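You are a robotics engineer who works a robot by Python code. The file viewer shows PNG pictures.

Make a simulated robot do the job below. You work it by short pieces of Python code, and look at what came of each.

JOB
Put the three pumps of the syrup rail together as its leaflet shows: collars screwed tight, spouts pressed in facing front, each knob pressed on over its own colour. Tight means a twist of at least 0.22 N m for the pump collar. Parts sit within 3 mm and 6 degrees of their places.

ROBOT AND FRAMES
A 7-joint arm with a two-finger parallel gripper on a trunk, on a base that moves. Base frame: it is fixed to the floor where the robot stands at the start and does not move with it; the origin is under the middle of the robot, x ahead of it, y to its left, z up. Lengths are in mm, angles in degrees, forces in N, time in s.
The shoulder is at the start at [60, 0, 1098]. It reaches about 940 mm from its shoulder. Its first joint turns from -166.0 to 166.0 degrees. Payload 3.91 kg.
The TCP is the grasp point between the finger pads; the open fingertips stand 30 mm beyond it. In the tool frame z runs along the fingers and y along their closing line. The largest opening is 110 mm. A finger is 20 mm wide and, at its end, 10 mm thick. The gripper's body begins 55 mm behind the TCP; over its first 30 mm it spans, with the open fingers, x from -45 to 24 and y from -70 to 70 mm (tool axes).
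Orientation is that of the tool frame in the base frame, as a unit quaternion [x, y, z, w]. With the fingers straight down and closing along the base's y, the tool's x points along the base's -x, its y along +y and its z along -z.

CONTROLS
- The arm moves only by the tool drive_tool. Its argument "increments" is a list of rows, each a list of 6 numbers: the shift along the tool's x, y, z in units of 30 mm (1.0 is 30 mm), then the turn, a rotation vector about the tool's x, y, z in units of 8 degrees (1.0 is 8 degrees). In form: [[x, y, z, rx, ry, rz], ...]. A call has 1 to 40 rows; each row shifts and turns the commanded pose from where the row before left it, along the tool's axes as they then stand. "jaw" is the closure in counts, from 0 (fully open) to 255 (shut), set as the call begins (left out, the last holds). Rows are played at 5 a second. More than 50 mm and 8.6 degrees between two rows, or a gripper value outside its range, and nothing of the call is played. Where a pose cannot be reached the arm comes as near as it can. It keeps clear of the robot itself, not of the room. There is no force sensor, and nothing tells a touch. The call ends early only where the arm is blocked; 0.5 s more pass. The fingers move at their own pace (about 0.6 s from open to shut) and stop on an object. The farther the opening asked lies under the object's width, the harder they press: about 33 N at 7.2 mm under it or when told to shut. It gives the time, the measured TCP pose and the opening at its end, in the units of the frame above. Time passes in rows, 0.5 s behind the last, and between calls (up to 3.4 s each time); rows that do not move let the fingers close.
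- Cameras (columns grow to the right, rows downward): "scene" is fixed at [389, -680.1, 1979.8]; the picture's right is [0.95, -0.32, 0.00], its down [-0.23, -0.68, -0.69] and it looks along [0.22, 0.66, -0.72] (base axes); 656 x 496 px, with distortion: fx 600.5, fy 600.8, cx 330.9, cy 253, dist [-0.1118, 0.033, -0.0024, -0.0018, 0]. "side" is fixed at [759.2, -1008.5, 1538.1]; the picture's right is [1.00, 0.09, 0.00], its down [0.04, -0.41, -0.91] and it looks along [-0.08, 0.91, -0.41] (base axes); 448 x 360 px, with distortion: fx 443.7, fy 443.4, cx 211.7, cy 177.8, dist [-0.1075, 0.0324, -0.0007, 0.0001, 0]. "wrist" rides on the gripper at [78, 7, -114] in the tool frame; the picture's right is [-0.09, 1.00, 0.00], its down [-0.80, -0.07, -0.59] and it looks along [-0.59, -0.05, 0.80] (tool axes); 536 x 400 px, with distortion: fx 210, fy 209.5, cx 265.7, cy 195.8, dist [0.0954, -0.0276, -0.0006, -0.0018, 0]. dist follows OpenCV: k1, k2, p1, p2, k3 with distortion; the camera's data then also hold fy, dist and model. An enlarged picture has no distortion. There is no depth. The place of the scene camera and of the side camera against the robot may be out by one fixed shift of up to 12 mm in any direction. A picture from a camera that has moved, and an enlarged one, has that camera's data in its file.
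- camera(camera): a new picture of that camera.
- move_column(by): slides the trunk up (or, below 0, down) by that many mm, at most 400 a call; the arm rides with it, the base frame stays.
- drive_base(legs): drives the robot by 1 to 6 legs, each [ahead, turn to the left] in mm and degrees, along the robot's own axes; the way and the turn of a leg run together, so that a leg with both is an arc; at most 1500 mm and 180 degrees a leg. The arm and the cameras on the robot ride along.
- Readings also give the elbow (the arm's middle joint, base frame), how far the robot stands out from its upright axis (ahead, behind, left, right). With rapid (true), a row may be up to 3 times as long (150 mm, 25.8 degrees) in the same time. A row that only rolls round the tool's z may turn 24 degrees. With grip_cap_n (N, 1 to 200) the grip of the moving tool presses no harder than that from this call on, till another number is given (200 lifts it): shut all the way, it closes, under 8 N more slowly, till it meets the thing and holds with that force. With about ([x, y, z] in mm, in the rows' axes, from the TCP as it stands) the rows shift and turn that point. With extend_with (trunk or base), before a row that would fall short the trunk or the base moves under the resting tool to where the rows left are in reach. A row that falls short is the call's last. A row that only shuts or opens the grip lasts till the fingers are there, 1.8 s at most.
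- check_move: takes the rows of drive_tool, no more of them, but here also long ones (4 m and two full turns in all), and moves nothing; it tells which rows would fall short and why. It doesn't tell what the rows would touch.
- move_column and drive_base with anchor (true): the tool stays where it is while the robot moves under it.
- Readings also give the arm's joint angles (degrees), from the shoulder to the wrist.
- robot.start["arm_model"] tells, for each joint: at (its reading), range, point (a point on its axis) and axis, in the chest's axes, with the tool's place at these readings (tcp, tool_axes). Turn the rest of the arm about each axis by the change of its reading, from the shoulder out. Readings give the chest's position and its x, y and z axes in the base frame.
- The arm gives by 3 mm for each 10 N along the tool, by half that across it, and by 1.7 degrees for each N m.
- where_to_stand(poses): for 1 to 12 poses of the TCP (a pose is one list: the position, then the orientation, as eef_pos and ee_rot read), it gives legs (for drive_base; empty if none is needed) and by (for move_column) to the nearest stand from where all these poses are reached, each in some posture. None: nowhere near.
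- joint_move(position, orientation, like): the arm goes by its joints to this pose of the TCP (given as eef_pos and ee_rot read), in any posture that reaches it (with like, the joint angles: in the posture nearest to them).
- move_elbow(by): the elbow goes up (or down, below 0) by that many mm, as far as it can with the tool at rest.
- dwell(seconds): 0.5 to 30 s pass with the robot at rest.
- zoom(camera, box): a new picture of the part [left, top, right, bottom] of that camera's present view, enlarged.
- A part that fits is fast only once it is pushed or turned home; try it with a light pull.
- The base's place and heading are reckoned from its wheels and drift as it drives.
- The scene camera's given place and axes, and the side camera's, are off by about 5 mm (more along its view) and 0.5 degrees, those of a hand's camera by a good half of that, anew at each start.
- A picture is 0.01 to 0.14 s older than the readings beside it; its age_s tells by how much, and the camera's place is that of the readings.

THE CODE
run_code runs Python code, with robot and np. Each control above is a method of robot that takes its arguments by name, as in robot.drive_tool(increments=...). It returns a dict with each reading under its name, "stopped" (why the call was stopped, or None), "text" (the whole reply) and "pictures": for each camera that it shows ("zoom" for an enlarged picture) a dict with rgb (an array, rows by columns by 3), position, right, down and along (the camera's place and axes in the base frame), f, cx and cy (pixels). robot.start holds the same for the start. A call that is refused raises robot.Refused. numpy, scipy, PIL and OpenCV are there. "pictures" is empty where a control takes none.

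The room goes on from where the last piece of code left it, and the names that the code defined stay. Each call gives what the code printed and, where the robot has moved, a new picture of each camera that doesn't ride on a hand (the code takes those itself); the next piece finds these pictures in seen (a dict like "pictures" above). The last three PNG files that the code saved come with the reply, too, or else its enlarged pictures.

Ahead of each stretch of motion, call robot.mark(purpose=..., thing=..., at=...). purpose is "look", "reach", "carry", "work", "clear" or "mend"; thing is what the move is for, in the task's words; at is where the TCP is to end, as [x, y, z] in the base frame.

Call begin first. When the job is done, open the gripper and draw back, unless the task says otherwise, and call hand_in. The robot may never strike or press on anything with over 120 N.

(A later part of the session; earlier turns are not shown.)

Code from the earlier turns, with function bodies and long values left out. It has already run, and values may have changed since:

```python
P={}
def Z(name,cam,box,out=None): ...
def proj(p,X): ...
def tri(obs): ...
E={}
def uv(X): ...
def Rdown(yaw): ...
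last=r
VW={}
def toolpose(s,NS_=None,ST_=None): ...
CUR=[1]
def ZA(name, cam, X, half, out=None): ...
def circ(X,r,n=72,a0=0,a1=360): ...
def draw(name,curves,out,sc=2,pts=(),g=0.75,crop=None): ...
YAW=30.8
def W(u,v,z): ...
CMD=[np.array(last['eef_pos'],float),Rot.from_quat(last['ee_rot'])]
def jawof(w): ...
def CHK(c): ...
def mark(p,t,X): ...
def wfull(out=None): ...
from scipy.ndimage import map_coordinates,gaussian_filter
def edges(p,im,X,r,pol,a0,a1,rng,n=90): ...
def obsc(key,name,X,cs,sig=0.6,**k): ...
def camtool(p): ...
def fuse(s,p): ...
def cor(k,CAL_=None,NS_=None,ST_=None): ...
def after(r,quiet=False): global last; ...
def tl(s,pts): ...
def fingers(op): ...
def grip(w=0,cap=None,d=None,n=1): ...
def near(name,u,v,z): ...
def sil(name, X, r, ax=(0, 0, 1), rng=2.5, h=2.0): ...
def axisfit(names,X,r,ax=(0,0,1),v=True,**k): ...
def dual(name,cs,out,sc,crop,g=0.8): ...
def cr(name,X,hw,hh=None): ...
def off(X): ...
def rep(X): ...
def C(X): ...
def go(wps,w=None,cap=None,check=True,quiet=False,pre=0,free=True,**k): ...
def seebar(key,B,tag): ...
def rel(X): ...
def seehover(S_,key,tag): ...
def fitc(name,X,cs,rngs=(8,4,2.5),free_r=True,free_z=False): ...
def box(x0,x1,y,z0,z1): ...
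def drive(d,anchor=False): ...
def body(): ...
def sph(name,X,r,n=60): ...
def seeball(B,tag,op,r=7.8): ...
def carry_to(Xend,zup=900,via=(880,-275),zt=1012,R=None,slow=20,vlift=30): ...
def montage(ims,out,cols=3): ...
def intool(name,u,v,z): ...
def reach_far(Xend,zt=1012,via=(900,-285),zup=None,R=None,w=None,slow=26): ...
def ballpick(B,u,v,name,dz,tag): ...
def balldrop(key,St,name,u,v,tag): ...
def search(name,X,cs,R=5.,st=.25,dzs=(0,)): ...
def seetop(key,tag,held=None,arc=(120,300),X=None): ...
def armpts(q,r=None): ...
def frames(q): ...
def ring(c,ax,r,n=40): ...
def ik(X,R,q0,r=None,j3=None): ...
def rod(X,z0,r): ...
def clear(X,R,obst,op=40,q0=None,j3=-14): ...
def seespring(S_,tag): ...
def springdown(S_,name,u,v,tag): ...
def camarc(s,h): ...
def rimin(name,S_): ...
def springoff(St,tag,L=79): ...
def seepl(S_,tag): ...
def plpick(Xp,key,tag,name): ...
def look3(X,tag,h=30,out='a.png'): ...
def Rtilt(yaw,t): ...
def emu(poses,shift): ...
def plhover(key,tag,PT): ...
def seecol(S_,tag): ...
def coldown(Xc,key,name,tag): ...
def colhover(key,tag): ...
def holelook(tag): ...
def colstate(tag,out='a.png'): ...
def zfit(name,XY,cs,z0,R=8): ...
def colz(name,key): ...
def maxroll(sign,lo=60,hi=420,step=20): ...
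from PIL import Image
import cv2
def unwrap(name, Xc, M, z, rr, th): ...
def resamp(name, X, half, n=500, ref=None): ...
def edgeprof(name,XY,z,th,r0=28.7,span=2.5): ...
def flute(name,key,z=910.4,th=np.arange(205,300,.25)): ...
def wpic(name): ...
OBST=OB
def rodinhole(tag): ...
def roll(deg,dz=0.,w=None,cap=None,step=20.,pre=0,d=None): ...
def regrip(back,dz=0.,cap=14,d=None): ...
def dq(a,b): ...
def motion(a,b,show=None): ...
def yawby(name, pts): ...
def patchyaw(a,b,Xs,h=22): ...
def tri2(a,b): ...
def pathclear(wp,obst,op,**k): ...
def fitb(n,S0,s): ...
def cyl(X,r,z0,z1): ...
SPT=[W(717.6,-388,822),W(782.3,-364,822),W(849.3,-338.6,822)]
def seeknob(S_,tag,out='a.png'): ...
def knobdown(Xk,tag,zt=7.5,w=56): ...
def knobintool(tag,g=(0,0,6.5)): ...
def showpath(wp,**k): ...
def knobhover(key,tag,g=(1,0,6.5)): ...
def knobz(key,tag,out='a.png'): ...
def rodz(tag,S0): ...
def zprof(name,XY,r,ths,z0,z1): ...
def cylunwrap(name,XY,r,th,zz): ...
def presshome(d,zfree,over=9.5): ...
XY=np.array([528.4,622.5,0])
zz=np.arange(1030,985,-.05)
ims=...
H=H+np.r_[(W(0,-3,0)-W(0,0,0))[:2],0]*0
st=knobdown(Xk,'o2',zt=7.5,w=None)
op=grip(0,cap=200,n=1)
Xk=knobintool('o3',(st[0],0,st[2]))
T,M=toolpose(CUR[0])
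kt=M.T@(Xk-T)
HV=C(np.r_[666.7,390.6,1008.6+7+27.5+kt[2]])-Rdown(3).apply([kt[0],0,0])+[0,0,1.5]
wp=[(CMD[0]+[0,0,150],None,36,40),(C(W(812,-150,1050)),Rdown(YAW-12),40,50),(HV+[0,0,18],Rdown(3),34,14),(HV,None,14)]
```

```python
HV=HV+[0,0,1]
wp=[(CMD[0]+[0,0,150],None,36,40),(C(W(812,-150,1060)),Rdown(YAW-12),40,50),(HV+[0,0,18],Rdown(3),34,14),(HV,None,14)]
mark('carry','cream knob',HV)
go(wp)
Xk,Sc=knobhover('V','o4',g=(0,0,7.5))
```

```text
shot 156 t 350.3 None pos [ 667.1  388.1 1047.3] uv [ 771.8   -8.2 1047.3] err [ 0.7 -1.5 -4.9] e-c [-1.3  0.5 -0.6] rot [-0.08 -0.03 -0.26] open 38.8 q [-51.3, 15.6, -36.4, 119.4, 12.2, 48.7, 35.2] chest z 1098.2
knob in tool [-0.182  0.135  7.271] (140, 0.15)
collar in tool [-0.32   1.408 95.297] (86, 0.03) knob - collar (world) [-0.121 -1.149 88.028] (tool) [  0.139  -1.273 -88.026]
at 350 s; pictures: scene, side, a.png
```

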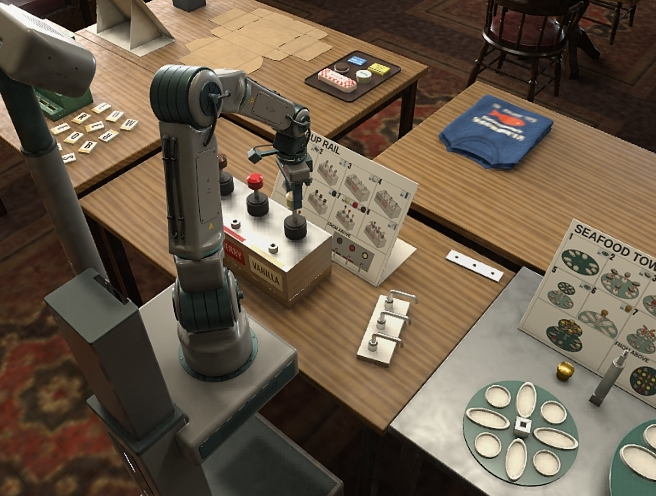

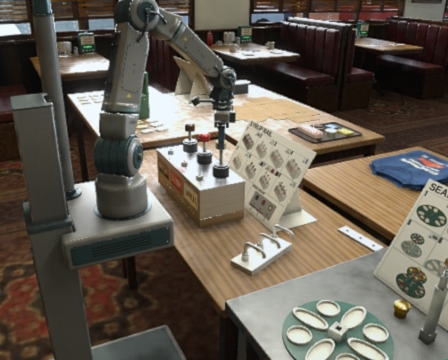

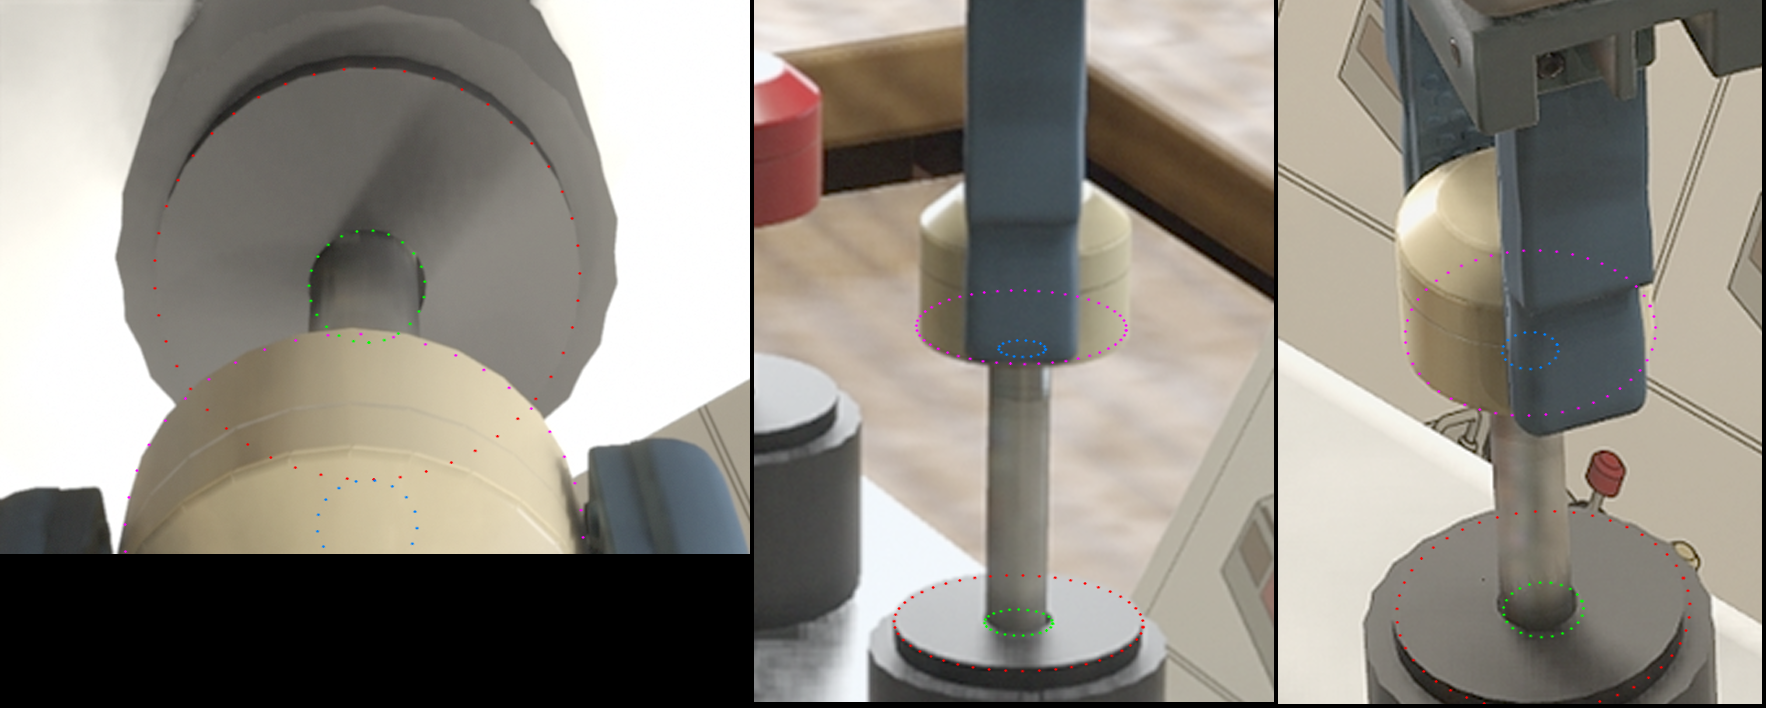

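```python
mark('work','cream knob',[666.1,388.9,1029.6])
presshome([-.95,.7],1033.8,over=10)
Xk=knobz('V','o5')
XY=np.array([666.4,390.4,0]);zz=np.arange(1030,940,-.1)
ims=[cylunwrap('o5d',XY,19.85,np.arange(194,354,.35),zz)]+[cylunwrap(k,XY,5.8,np.arange(194,354,.7),zz) for k in('rVd',)]+[cylunwrap(k,XY,23.95,np.arange(194,354,.7),zz) for k in('rVd','o5d')]
Image.fromarray(np.hstack(ims)).save('b.png')
```

```text
shot 157 t 352.1 None pos [ 665.8  390.1 1030.3] uv [ 771.7   -5.8 1030.3] err [ 0.3 -0.2 -3.5] e-c [-1.4  1.4  0.3] rot [ 0.01 -0.01 -0.34] open 38.8 q [-50.3, 17.2, -35.2, 120.5, 13.7, 46.1, 34.2] chest z 1097.7
knob in tool [0.972 0.557 5.616] (144, 0.35)
knob top z 1024.6511851100547
at 352 s; pictures: scene, side, a.png, b.png
```

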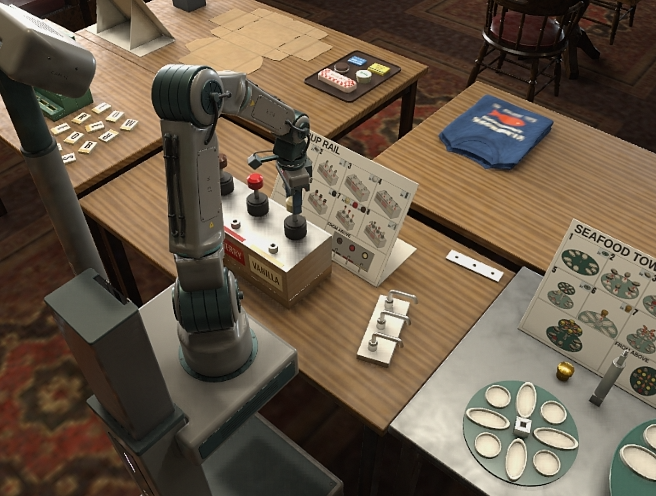

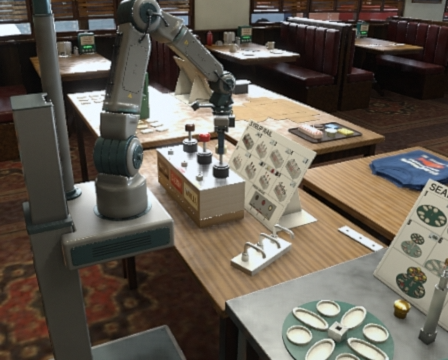

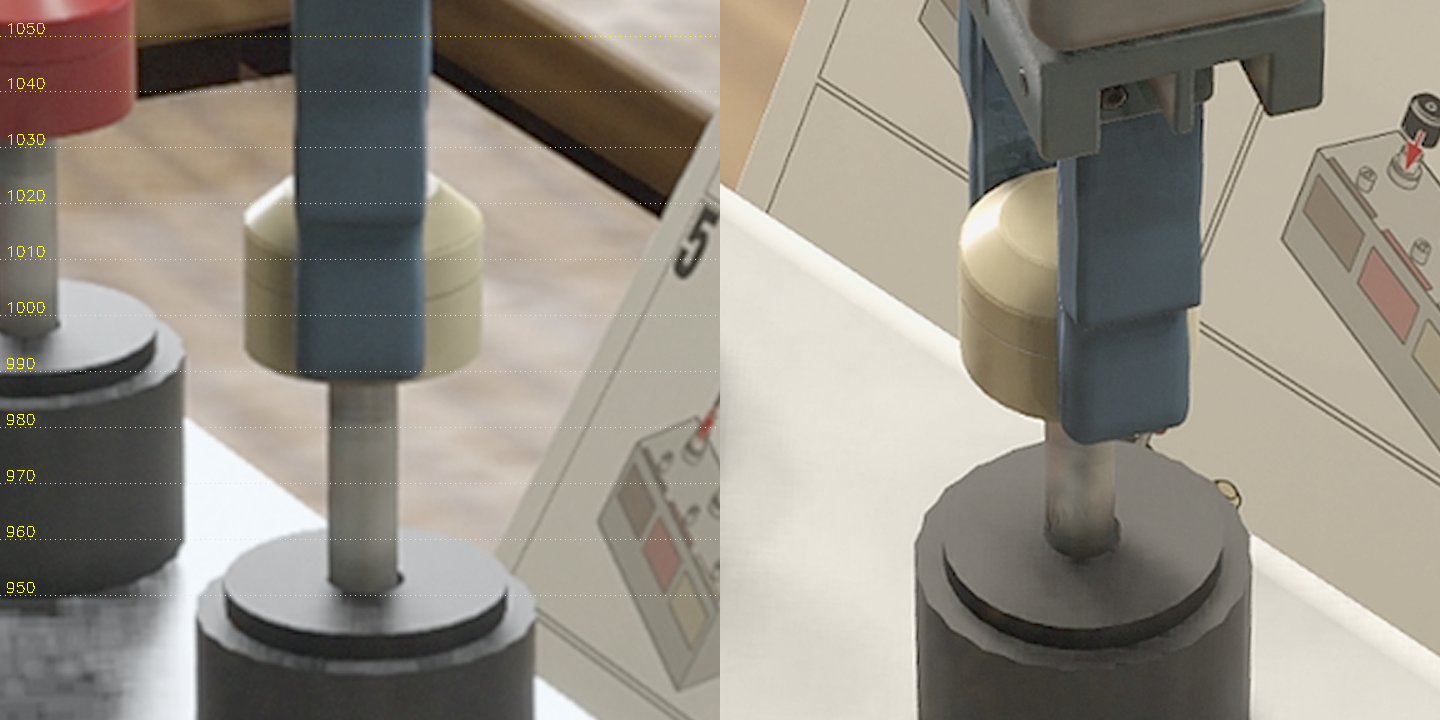

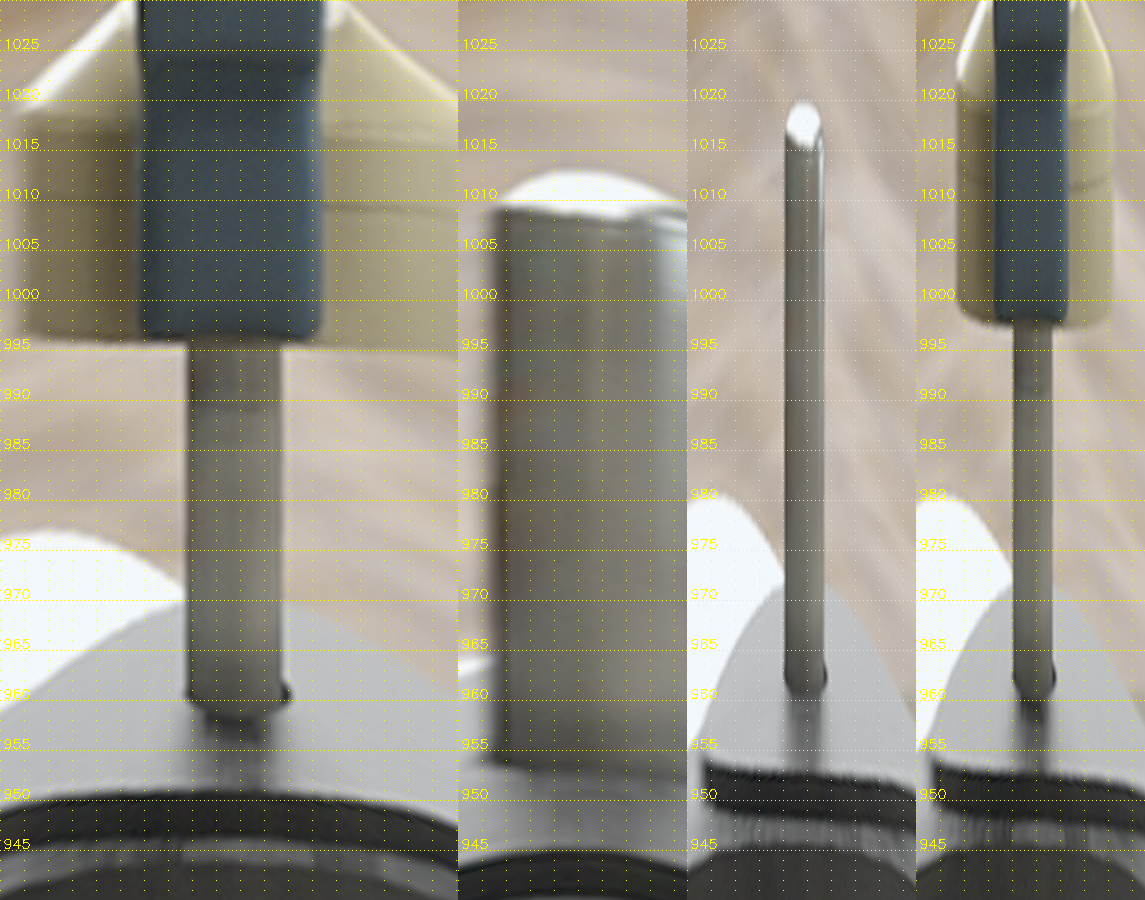

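```python
def knobedge(name,XY):
    zz=np.arange(990,1001,.05);o=[]
    for ths in(np.arange(205,236,1.),np.arange(312,343,1.)):
        _,pr=zprof(name,XY,19.85,ths,990,1001);g=np.abs(np.diff(gaussian_filter(pr,(4,0)),axis=0)).sum(1);o.append(zz[np.argmax(g)])
    return round(float(np.mean(o)),2)
def conc(name,XY):
    im=resamp(name,np.r_[XY[:2],995.],30,1200).astype(float);o=[]
    for y0,y1,r in((440,520,19.85),(860,940,5.8)):
        g=np.abs(np.diff(gaussian_filter(im[y0:y1].mean(0),(3,0)),axis=0)).sum(1);e=[]
        for s in(-1,1):
            c=int(600+s*r*20);e.append(c-40+np.argmax(g[c-40:c+40]))
        o.append((np.mean(e)-600)/20)
    return np.round(o,2)
XYR=np.array([597.9,506.5,0])
for k in('n5d','n6d','n7d','n8d'): print(k,knobedge(k,XYR),conc(k,XYR))
print('m5d',knobedge('m5d',[528.4,622.5]),conc('m5d',np.array([528.4,622.5])));print('o5d',knobedge('o5d',XY),conc('o5d',XY))
Z0=CMD[0].copy()
go([(Z0+[0,0,-17],None,6)],free=False)
knobz('V','o6');print('o6d',knobedge('o6d',XY),conc('o6d',XY))
```

```text
n5d 994.0 [-0.12 -0.05]
n6d 994.07 [-0.18 -0.22]
n7d 995.75 [-0.18 -0.1 ]
n8d 994.0 [0.78 0.15]
m5d 994.47 [ 0.35 -0.5 ]
o5d 995.32 [0.65 0.62]
shot 158 t 353.1 None pos [ 667.5  389.3 1026.5] uv [ 772.7   -7.3 1026.5] err [ 2.  -1.   9.7] e-c [ 1.1 -0.4 -0.3] rot [ 0.23 -0.28 -0.08] open 38.8 q [-49.7, 18.0, -34.8, 120.6, 14.3, 45.2, 33.4] chest z 1097.4
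knob in tool [-0.02   0.276  3.759] (145, 0.33)
knob top z 1022.7685225451296
o6d 995.17 [1.27 1.  ]
at 353 s; pictures: scene, side, a.png
```

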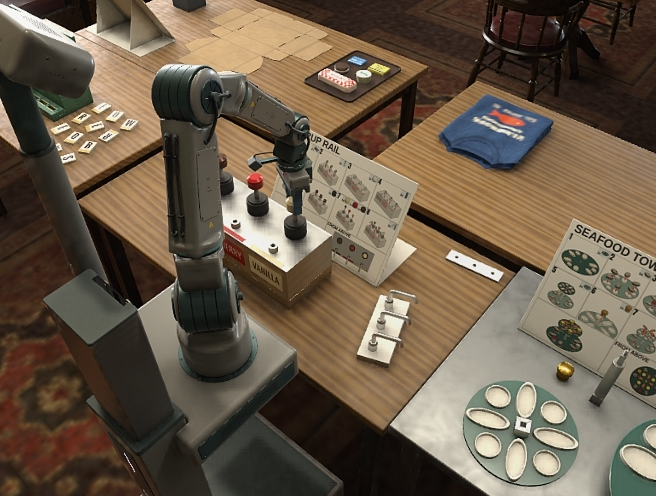

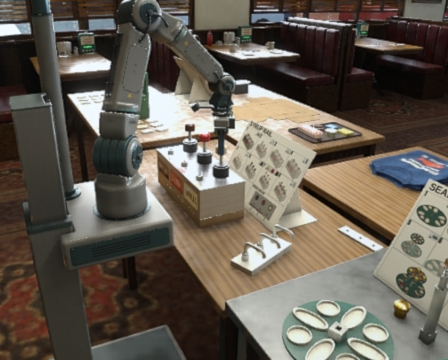

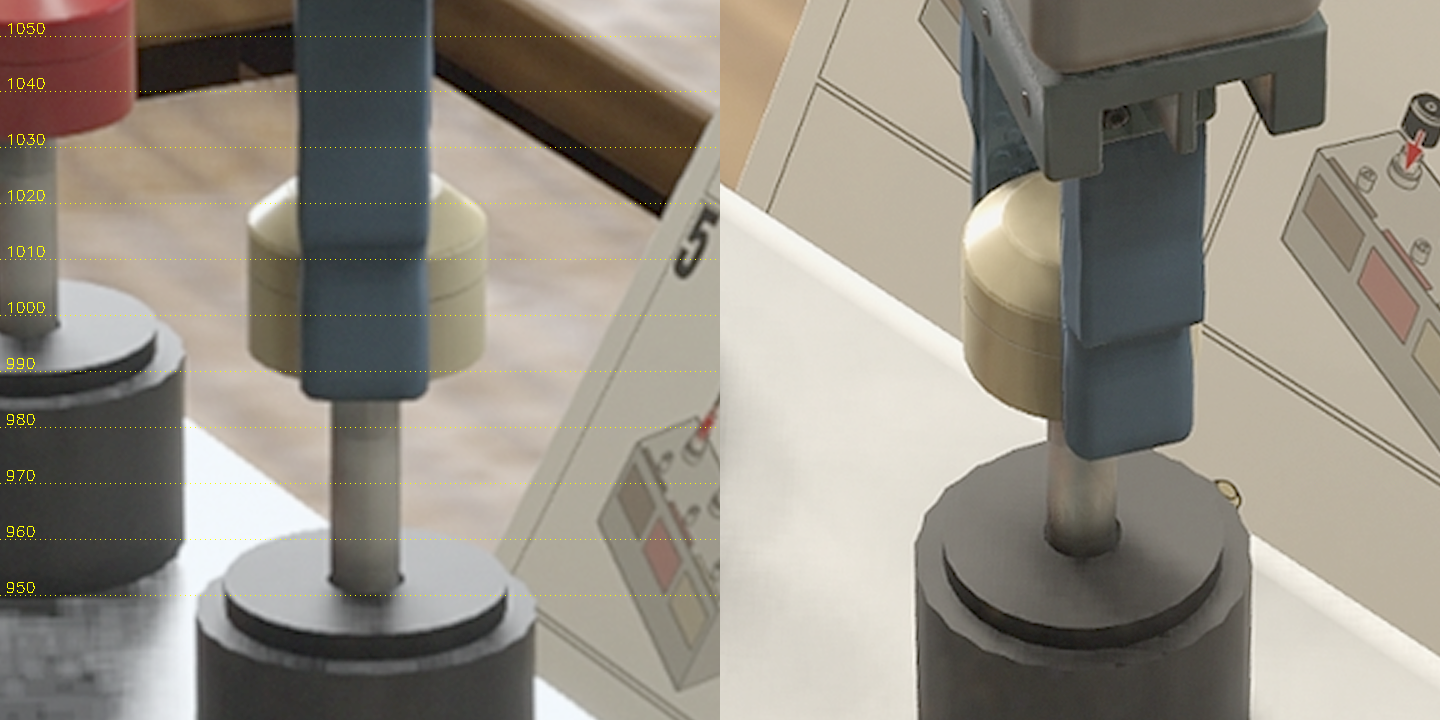

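```python
go([(CMD[0]+[0,0,13],None,9)],free=False)
ZA('spS2','scene',W(765,-325,815),105);ZA('spD2','side',W(765,-325,815),115)
def g6(k,sc,g=.75): return cv2.resize((255*(P[k]['rgb']/255.)**g).astype(np.uint8),None,fx=sc,fy=sc,interpolation=cv2.INTER_CUBIC)
montage([Image.fromarray(g6('spS2',1.42)),Image.fromarray(g6('spD2',2.0)),Image.fromarray(g6('sp153',1.7)),Image.fromarray(g6('sp154',1.7))],'a.png',2)
```

```text
shot 159 t 353.7 None pos [ 666.7  389.2 1026.4] uv [ 771.9   -7.  1026.4] err [ 1.2 -1.1 -3.4] e-c [ 1.7 -0.4  0.4] rot [ 0.24 -0.41 -0.22] open 38.8 q [-50.2, 17.4, -34.9, 121.0, 13.7, 45.1, 34.2] chest z 1098.0
Traceback (most recent call last):
  File "code178", line 4, in <module>
    montage([Image.fromarray(g6('spS2',1.42)),Image.fromarray(g6('spD2',2.0)),Image.fromarray(g6('sp153',1.7)),Image.fromarray(g6('sp154',1.7))],'a.png',2)
    ~~~~~~~^^^^^^^^^^^^^^^^^^^^^^^^^^^^^^^^^^^^^^^^^^^^^^^^^^^^^^^^^^^^^^^^^^^^^^^^^^^^^^^^^^^^^^^^^^^^^^^^^^^^^^^^^^^^^^^^^^^^^^^^^^^^^^^^^^^^^^^^^^^^^^^^
  File "code55", line 5, in montage
    h=max(i.shape[0] for i in r);R.append(np.concatenate([np.pad(i,((0,h-i.shape[0]),(0,4),(0,0))) for i in r],1))
  File "code55", line 5, in <genexpr>
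    h=max(i.shape[0] for i in r);R.append(np.concatenate([np.pad(i,((0,h-i.shape[0]),(0,4),(0,0))) for i in r],1))
          ^^^^^^^
AttributeError: 'Image' object has no attribute 'shape'. Did you mean: 'save'?
at 354 s; pictures: scene, side, 1627_zoom.png, 1629_zoom.png
```

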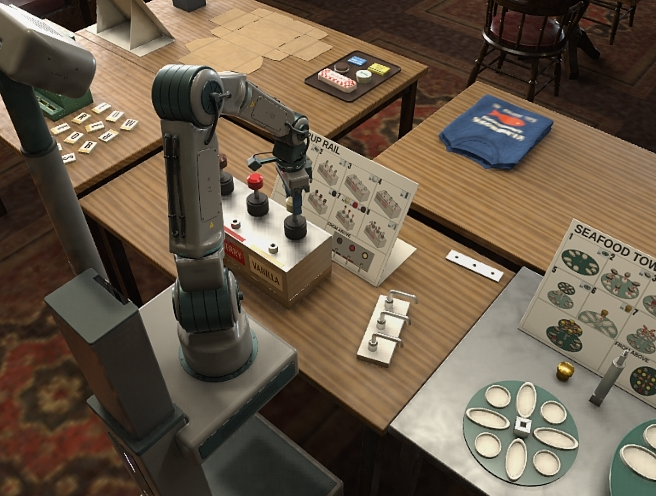

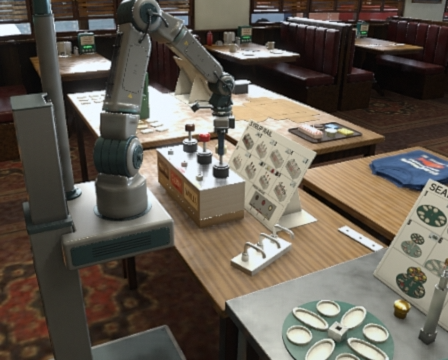

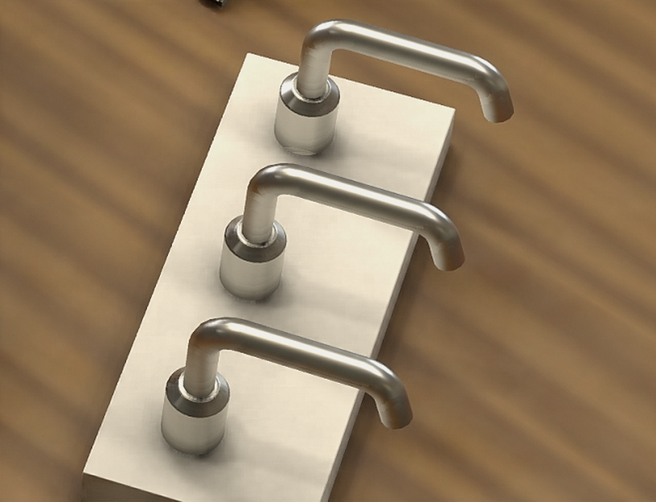

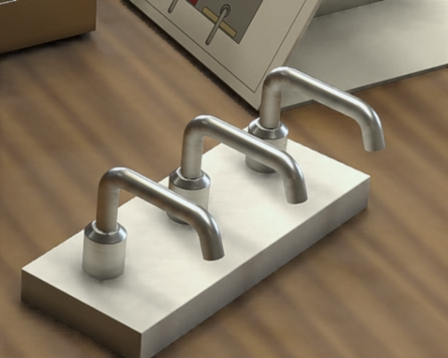

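```python
ad=W(.36,-.93,0)-W(0,0,0)
for i,t in enumerate(SPT):
    ZA('sp%dS'%i,'scene',t-ad*38+[0,0,-8],58);ZA('sp%dD'%i,'side',t-ad*38+[0,0,-8],58)
montage([g6('sp0S',1.4),g6('sp0D',2.0),g6('sp153',1.7),g6('sp154',1.7)],'a.png',2)
Z('lf8','scene',[345,195,415,250]);Z('lfA','scene',[322,232,392,287]);Z('lf8d','side',[258,160,318,210])
montage([g6('lf8',1.4),g6('lfA',1.4)],'b.png',2)
```

```text
at 354 s; pictures: a.png, b.png
```

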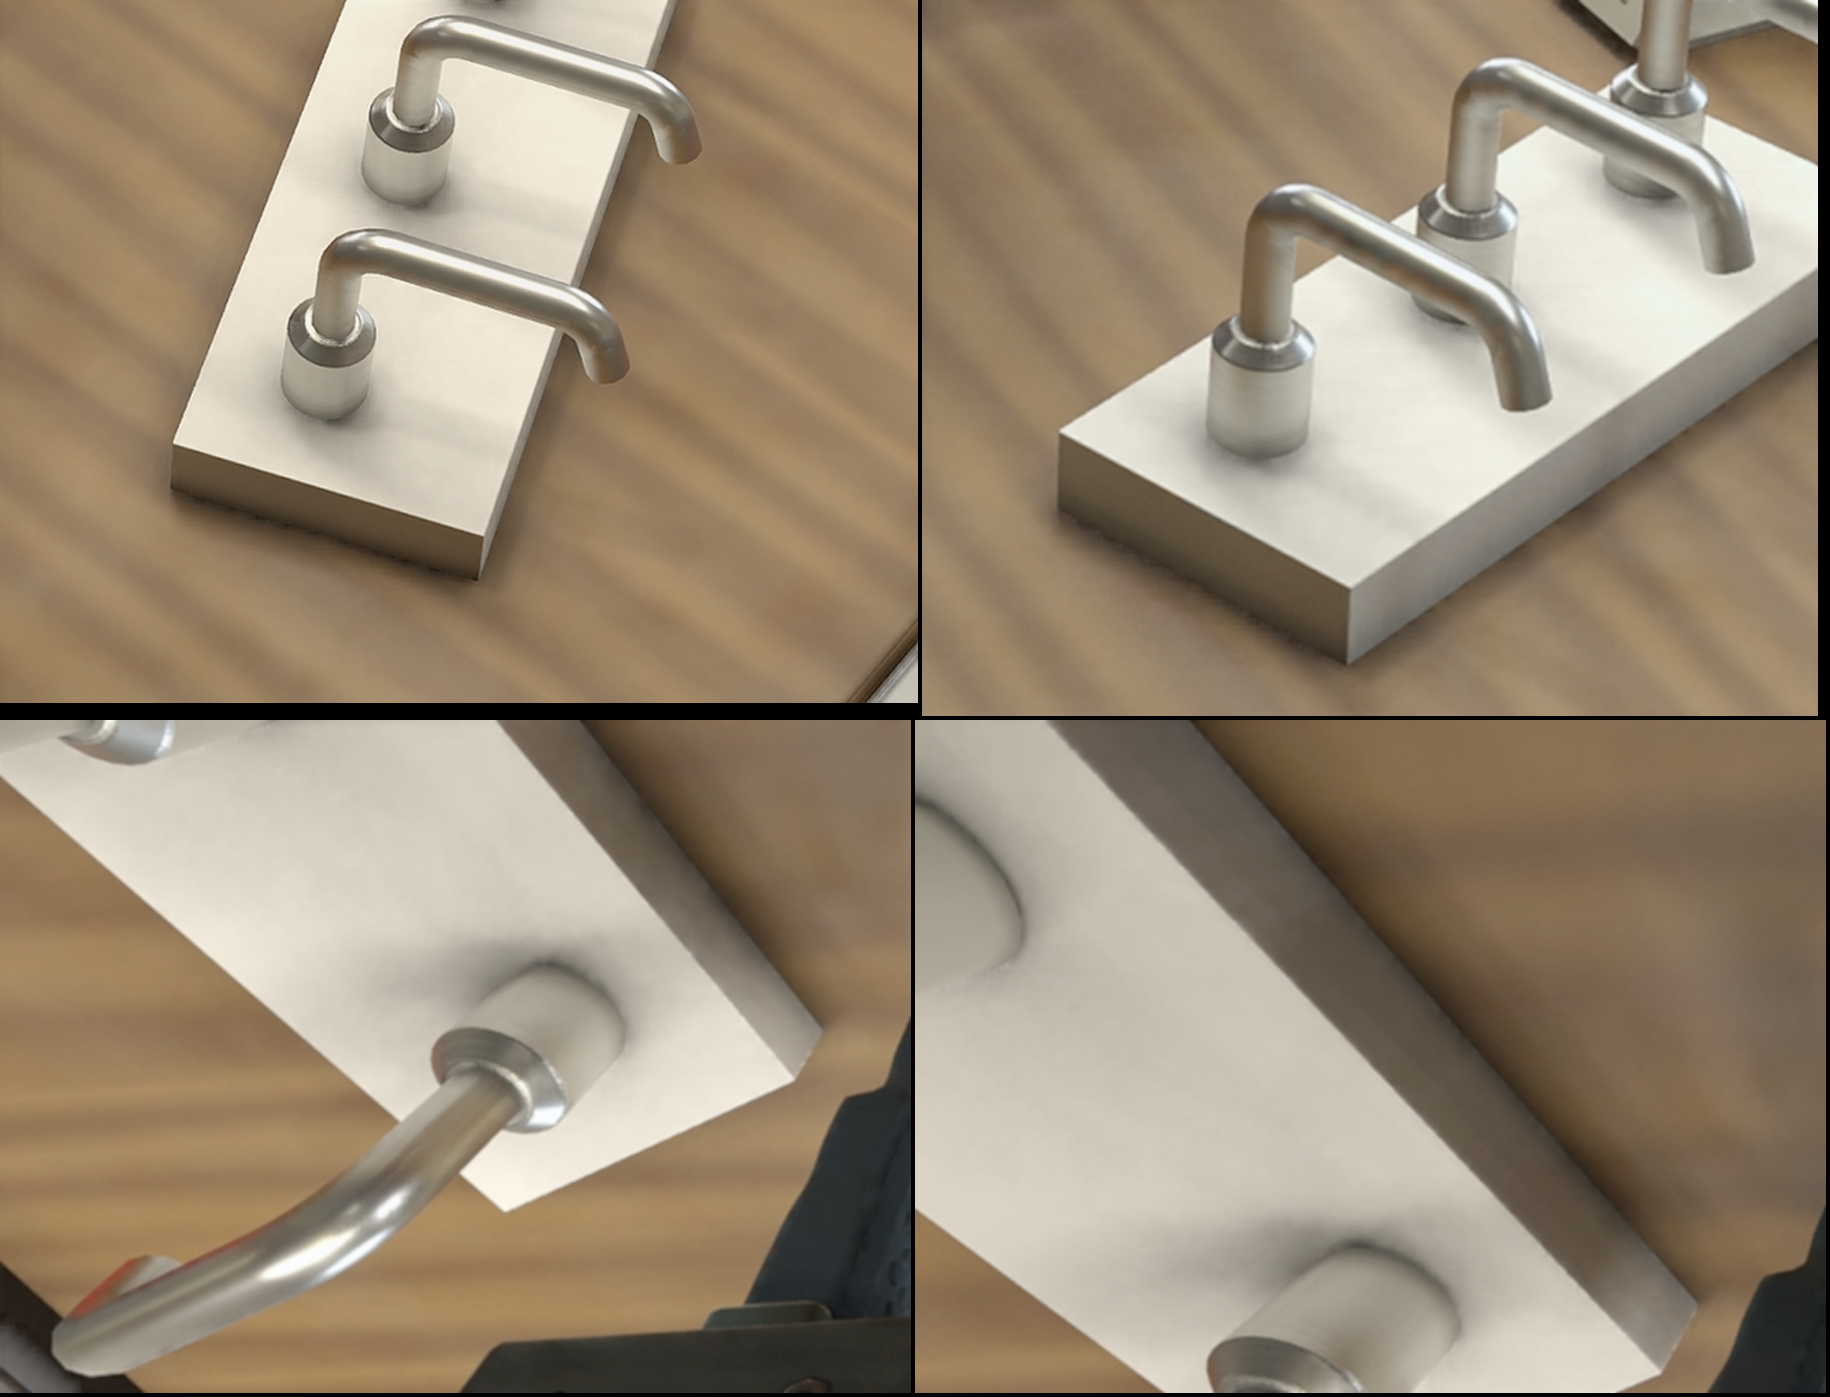

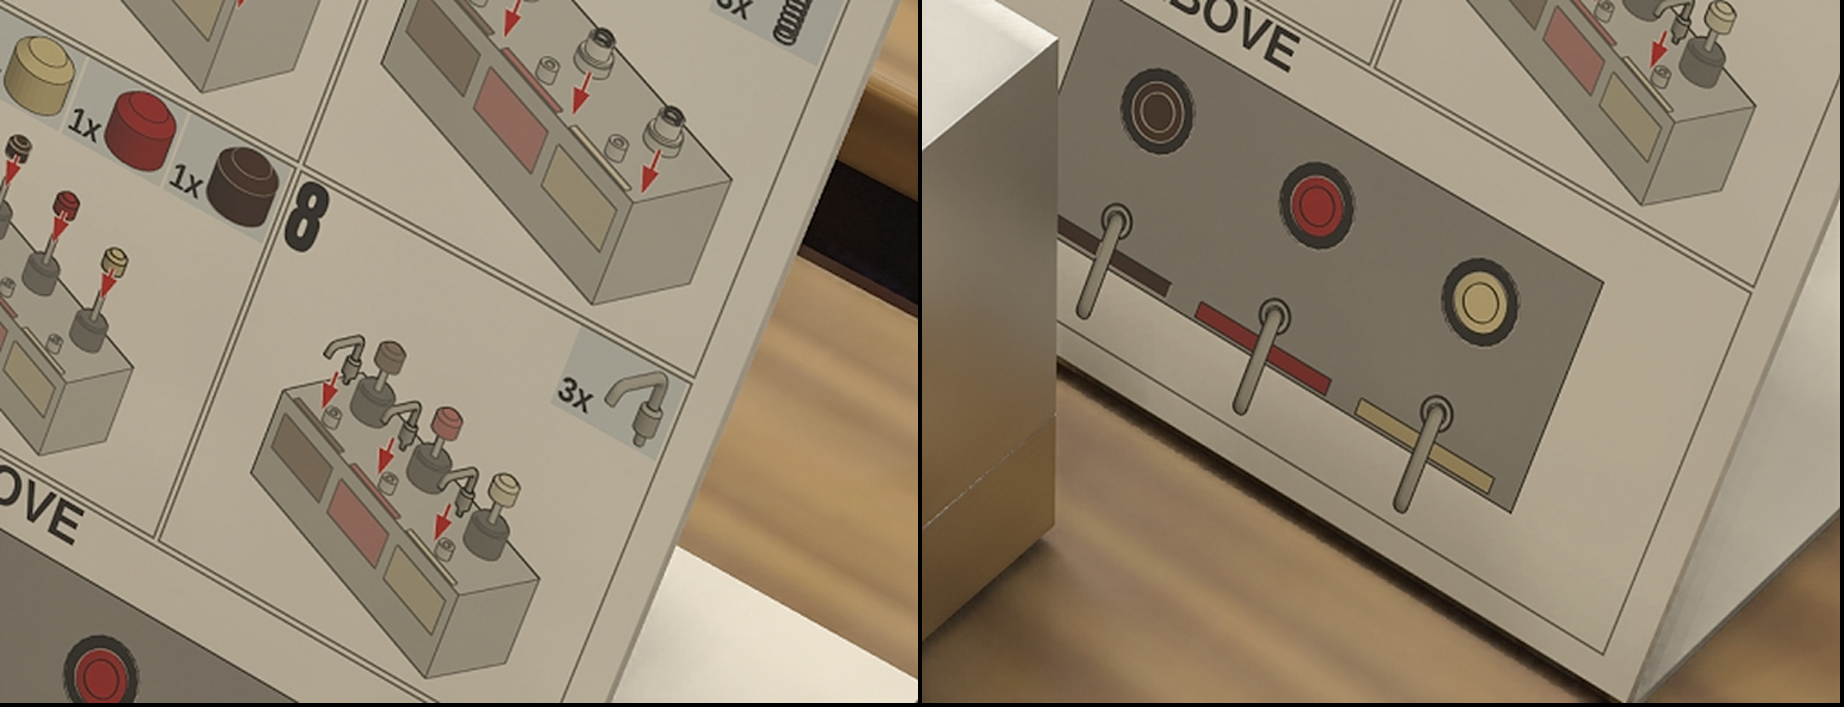

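```python
A=lambda k,x,y:(cor(k),x,y)
X,e=tri([A('sp0S',331.5/1.4,332.5/1.4),A('sp0D',(1263-922)/2,341/2)]);print('cone rim',X,uv(X),e)
X2,e=tri([A('sp0S',607/1.4,370/1.4),A('sp0D',(1526-922)/2,402/2)]);print('tip',X2,uv(X2),e)
print(np.degrees(np.arctan2(*(X2-X)[1::-1])),np.linalg.norm((X2-X)[:2]))
def planeview(name,B,az,s0=-25,s1=100,z0=765,z1=860,sc=7):
    d=np.array([np.cos(np.radians(az)),np.sin(np.radians(az)),0]);S_,Z_=np.meshgrid(np.arange(s0,s1,1/sc),np.arange(z1,z0,-1/sc))
    pts=np.r_[B[:2],0]+S_[...,None]*d+Z_[...,None]*np.array([0,0,1.]);u=proj(cor(name),pts.reshape(-1,3)).reshape(*S_.shape,2).astype(np.float32)
    im=(255*(cv2.remap(P[name]['rgb'],u[...,0],u[...,1],cv2.INTER_CUBIC)/255.)**.75).astype(np.uint8)
    for z in range(int(np.ceil(z0/10))*10,int(z1),10): y=min(int((z1-z)*sc),im.shape[0]-1);im[y,::5]=[255,255,0];cv2.putText(im,str(z),(2,y-2),0,.45,(255,255,0))
    for s in range(int(np.ceil(s0/10))*10,s1,10): x=int((s-s0)*sc);im[::5,x]=[0,255,255];cv2.putText(im,str(s),(x+2,12),0,.45,(0,255,255))
    return im
az=np.degrees(np.arctan2(*(X2-X)[1::-1]))
montage([planeview('sp0S',X,az),planeview('sp0D',X,az)],'a.png',2)
```

```text
cone rim [762.585  78.507 801.493] [ 695.256 -323.006  801.493] [0.186 0.186]
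tip [816.076  35.726 818.846] [ 719.301 -387.142  818.846] [0.299 0.299]
-38.652111604966926 68.49458976345888
at 354 s; pictures: a.png
```

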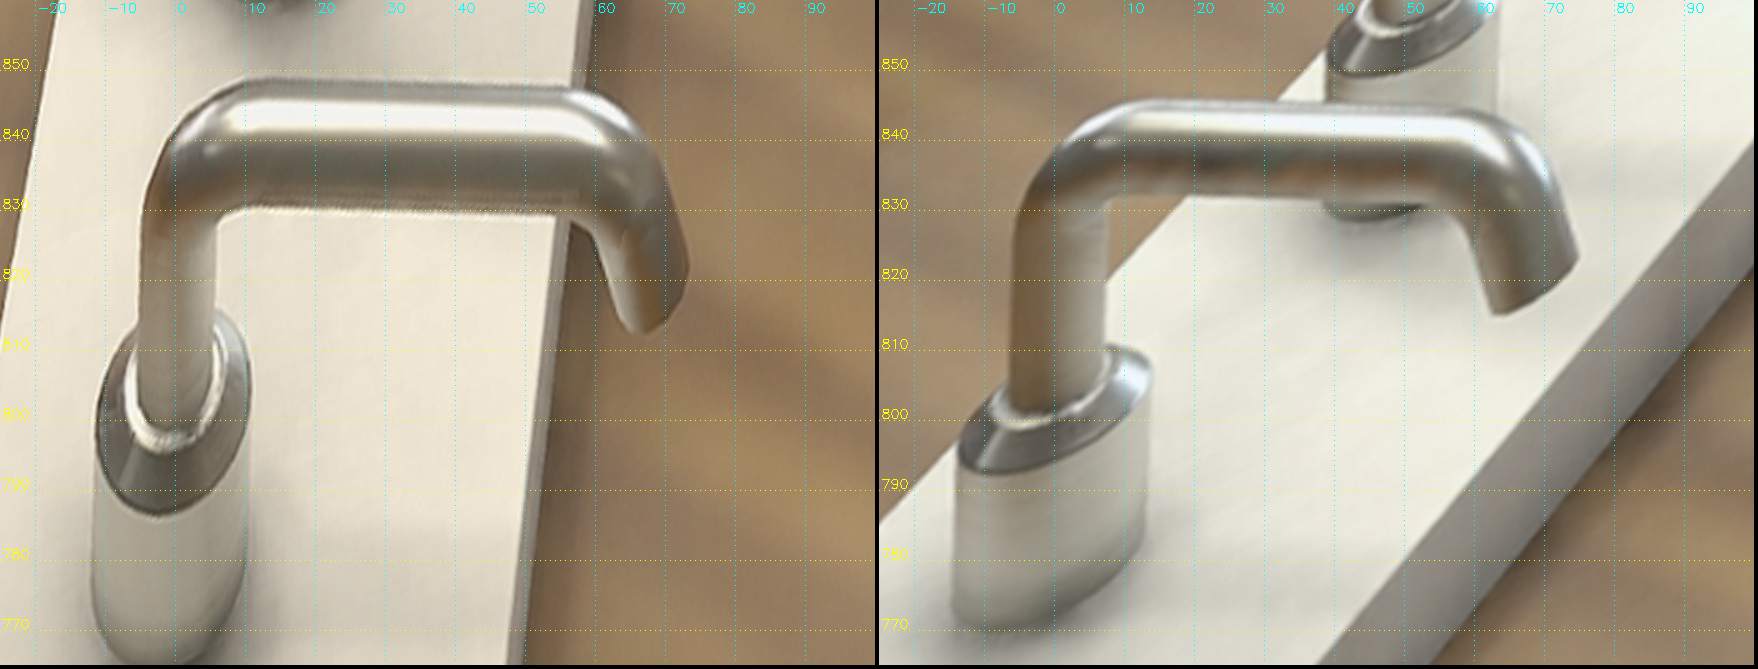

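```python
bd=(W(877,-306,0)-W(686,-378,0));bd/=np.linalg.norm(bd)
def tubepts(B,az,tilt=0.):
    # centreline of a spout whose cone rim centre is B
    pr=[(0,z) for z in np.arange(5,27,3.)]+[(10-10*np.cos(a),27.5+10*np.sin(a)) for a in np.linspace(0,np.pi/2,6)]+[(s,37.5) for s in np.arange(13,56,3.)]+[(56+10*np.sin(a),27.5+10*np.cos(a)) for a in np.linspace(0,1.25,5)]+[(66.5,27),(68.2,21)]
    d=np.array([np.cos(np.radians(az)),np.sin(np.radians(az)),0]);t=np.radians(tilt)
    return np.array([B+(s*np.cos(t)+z*np.sin(t))*d+[0,0,z*np.cos(t)-s*np.sin(t)] for s,z in pr])
SP=[];ims=[]
for i in range(3):
    S0=X+bd*70.5*i;ob=[]
    for c in 'SD':
        n='sp%d%s'%(i,c);a0=np.degrees(np.arctan2(*(cor(n)['position']-S0)[1::-1]));cs=[(10.6,0,0,a0-115,a0+115)]
        if i==0:Y=S0
        else: Y=search(n,S0,cs,R=4,st=.5)
        Y=fitc(n,Y,cs,rngs=(3,2),free_r=False)[0];ob.append((cor(n),*proj(cor(n),Y)[0]))
    Y,e=tri(ob);SP.append(Y);print(i,Y,uv(Y),e)
    for c in 'SD': n='sp%d%s'%(i,c);ims.append(draw(n,[circ(Y,10.6,30),circ(Y-[0,0,22.5],10.6,30),tubepts(Y,-38.7,1.3)],None,sc=1.7 if c=='S' else 2.2,crop=cr(n,Y+ad*32,170 if c=='S' else 130,130 if c=='S' else 100),g=.8))
montage(ims[::2]+ims[1::2],'a.png',3)
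```

```text
0 [762.536  78.662 801.16 ] [ 695.293 -322.847  801.16 ] [0.093 0.093]
1 [806.179 133.54  800.806] [ 760.88  -298.053  800.806] [0.282 0.282]
2 [850.223 188.352 800.113] [ 826.777 -273.52   800.113] [0.171 0.171]
at 354 s; pictures: a.png
```

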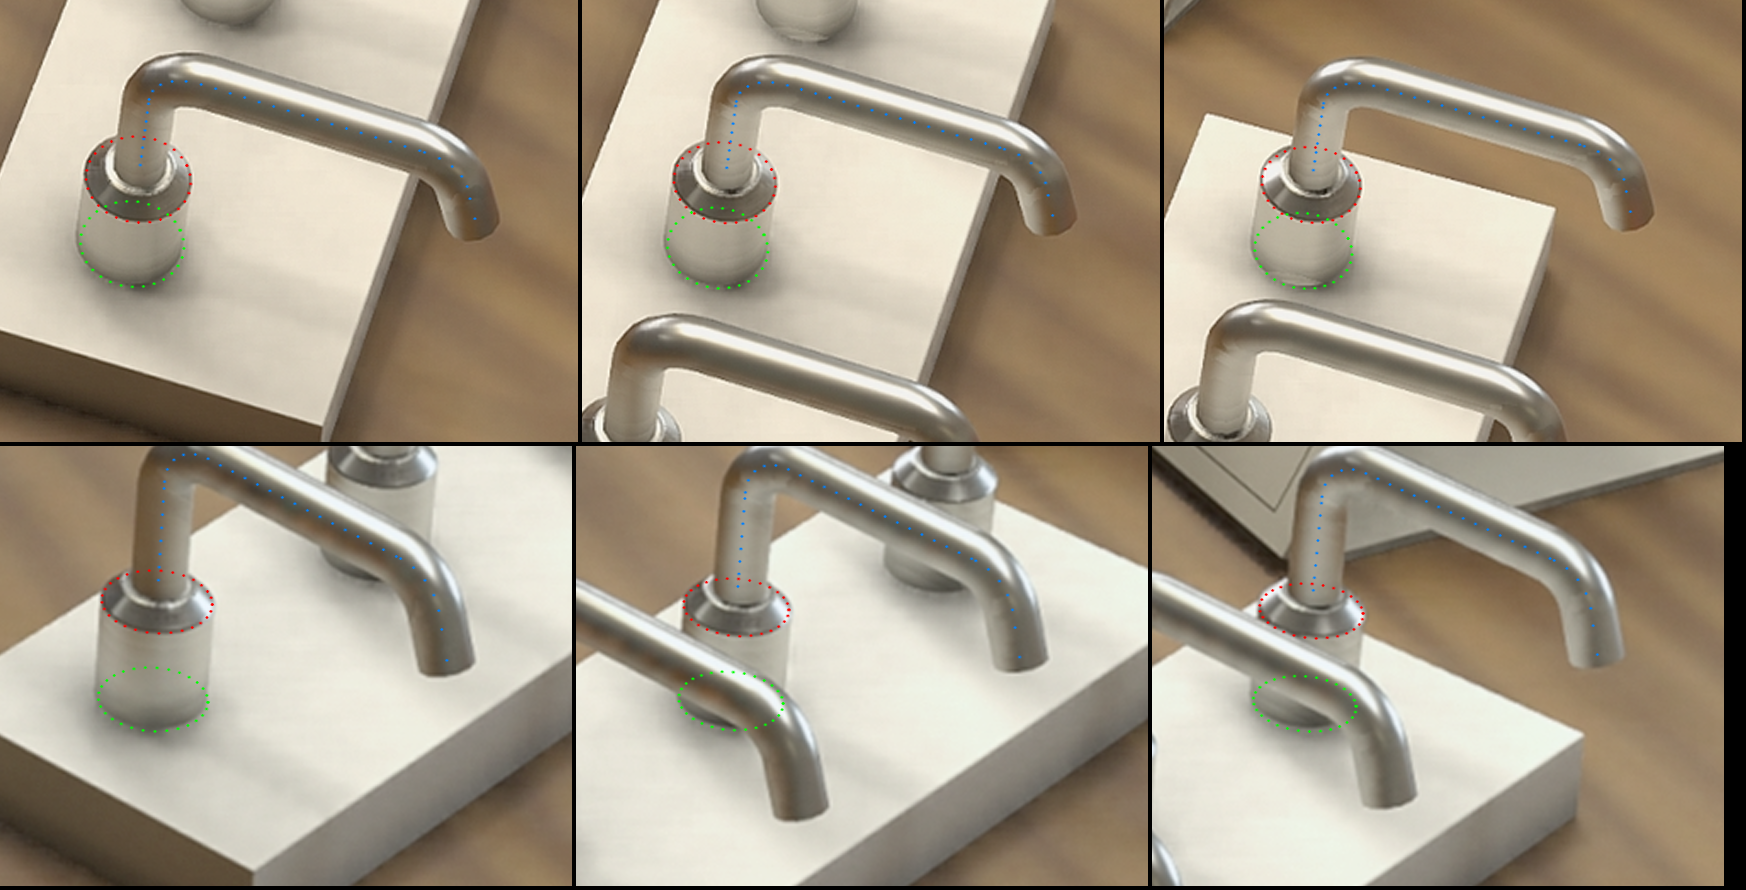

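```python
AZ=-38.7;TH=10.;YP=AZ+180-TH
for i in range(3): SP[i][2]=801.
OBST['KN']=np.vstack([cyl(E['top'+k],20,995,1024) for k in 'CRV'])
def spcloud(B,az): return np.vstack([tubepts(B,az)+d for d in([0,0,5.2],[5.2,0,0],[-5.2,0,0],[0,5.2,0],[0,-5.2,0])]+[cyl(B,10.6,B[2]-22,B[2]+2)])
OBST['SP']=np.vstack([spcloud(B,AZ) for B in SP])
def seespout(B,tag,az=AZ,out='a.png',fz=False):
    n=tag+'w';ZA(n,'wrist',B+[0,0,0],26);T,M=toolpose(CUR[0]);cs=[(10.6,0,0,*camarc(CUR[0],125)),(10.6,-22.5,0,*camarc(CUR[0],60))]
    a=fitc(n,search(n,B,cs[:1],R=6,st=.25),cs[:1],rngs=(4,3,2),free_r=False,free_z=fz);Y=a[0];print('spout',Y,Y-B,a[2],'in tool',M.T@(Y-T))
    ZA(tag+'d','side',B+ad*20+[0,0,10],55);ZA(tag+'s','scene',B+ad*20+[0,0,10],55);f=wfull()
    cs=[circ(Y,10.6,36),circ(Y-[0,0,22.5],10.6,36),tubepts(Y,az,1.),tl(CUR[0],fingers(last['opening']+1))]
    montage([draw(n,cs,None,sc=1.4,g=.8),draw(f,cs,None,sc=2.8,crop=[130,0,400,200],g=.8),draw(tag+'d',cs,None,sc=2.2,crop=cr(tag+'d',B+[0,0,10],150,124),g=.8),draw(tag+'s',cs,None,sc=2,crop=cr(tag+'s',B+[0,0,10],180,136),g=.8)],out,2)
    return Y
H=C(SP[2]+[0,0,52])
wp=[(CMD[0]+[0,0,56],Rdown(14),24,20),(C(W(800,-170,1060)),Rdown(66),42,70),(H+[0,0,75],Rdown(YP-8),40,45),(H+[0,0,30],Rdown(YP),30,10),(H,None,20)]
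cl=pathclear(wp,OBST,52);o=showpath(wp)
print(clear(SP[2]+[0,0,12],Rdown(YP),OBST,36))
```

```text
21 {'LF': ('fing', 68, array([ 827., -274.,  855.])), 'RAIL': ('fing', 106, array([ 771.,   -5., 1044.])), 'RODS': ('fing', 20, array([ 771.,   -5., 1044.])), 'STEEL': ('cam', 184, array([ 827., -274.,  855.])), 'SP': ('fing', 20, array([ 827., -274.,  867.])), 'COL': ('fing', 62, array([ 771.,   -5., 1044.])), 'KN': ('fing', 5, array([ 771.,   -5., 1044.]))} [  -3.   44.  -25.  114.   36.   30. -149.] every row is in reach
[[771, -5, 1044], [771, -5, 1067], [773, -13, 1082], [776, -31, 1082], [780, -56, 1078], [784, -80, 1075], [788, -104, 1071], [792, -127, 1066], [796, -149, 1058], [800, -169, 1047], [804, -185, 1035], [807, -201, 1021], [811, -215, 1005], [815, -229, 987], [818, -243, 970], [822, -256, 953], [825, -268, 935], [827, -274, 911], [827, -274, 886], [827, -274, 867], [827, -274, 855]]
({'LF': ('fing', 62), 'RAIL': ('box', 145), 'RODS': ('fore', 216), 'STEEL': ('cam', 153), 'SP': ('fing', 7), 'COL': ('box', 200), 'KN': ('fore', 200)}, array([   5.,   47.,  -14.,  113.,   28.,   23., -142.]), np.float64(0.0))
at 354 s; pictures: scene, side
```

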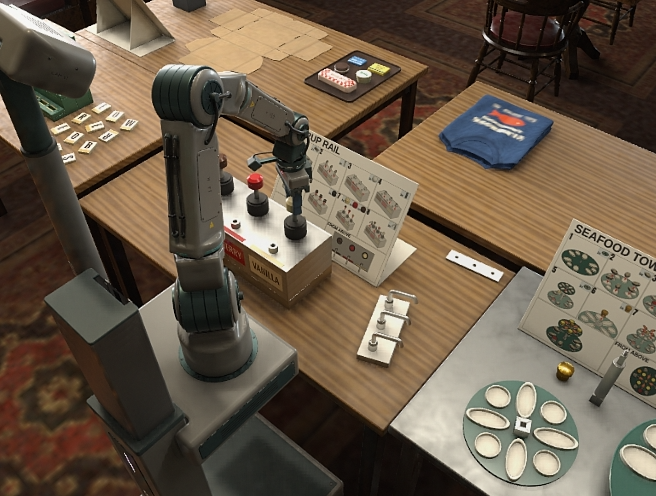

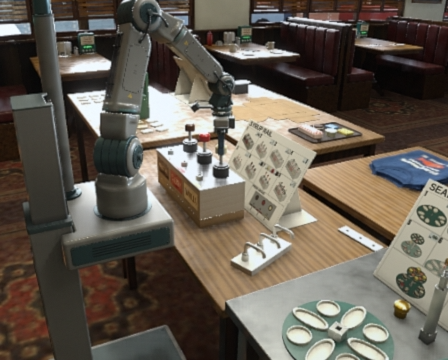

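```python
mark('reach','spout for the chocolate pump',H)
go(wp,w=54,pre=2)
Y=seespout(SP[2],'p1')
```

```text
shot 160 t 358.9 None pos [847.9 188.3 852.3] uv [ 824.8 -272.4  852.3] err [-2.4  0.5 -3.1] e-c [-1.1  1.1 -1.5] rot [-0.06  0.48 -0.36] open 53.7 q [9.1, 41.6, -9.2, 114.1, 14.1, 25.7, -129.5] chest z 1098.8
spout [848.311 186.901 801.   ] [-1.912 -1.451  0.   ] (72, 0.23) in tool [ 2.087  2.25  51.342]
at 359 s; pictures: scene, side, a.png
```

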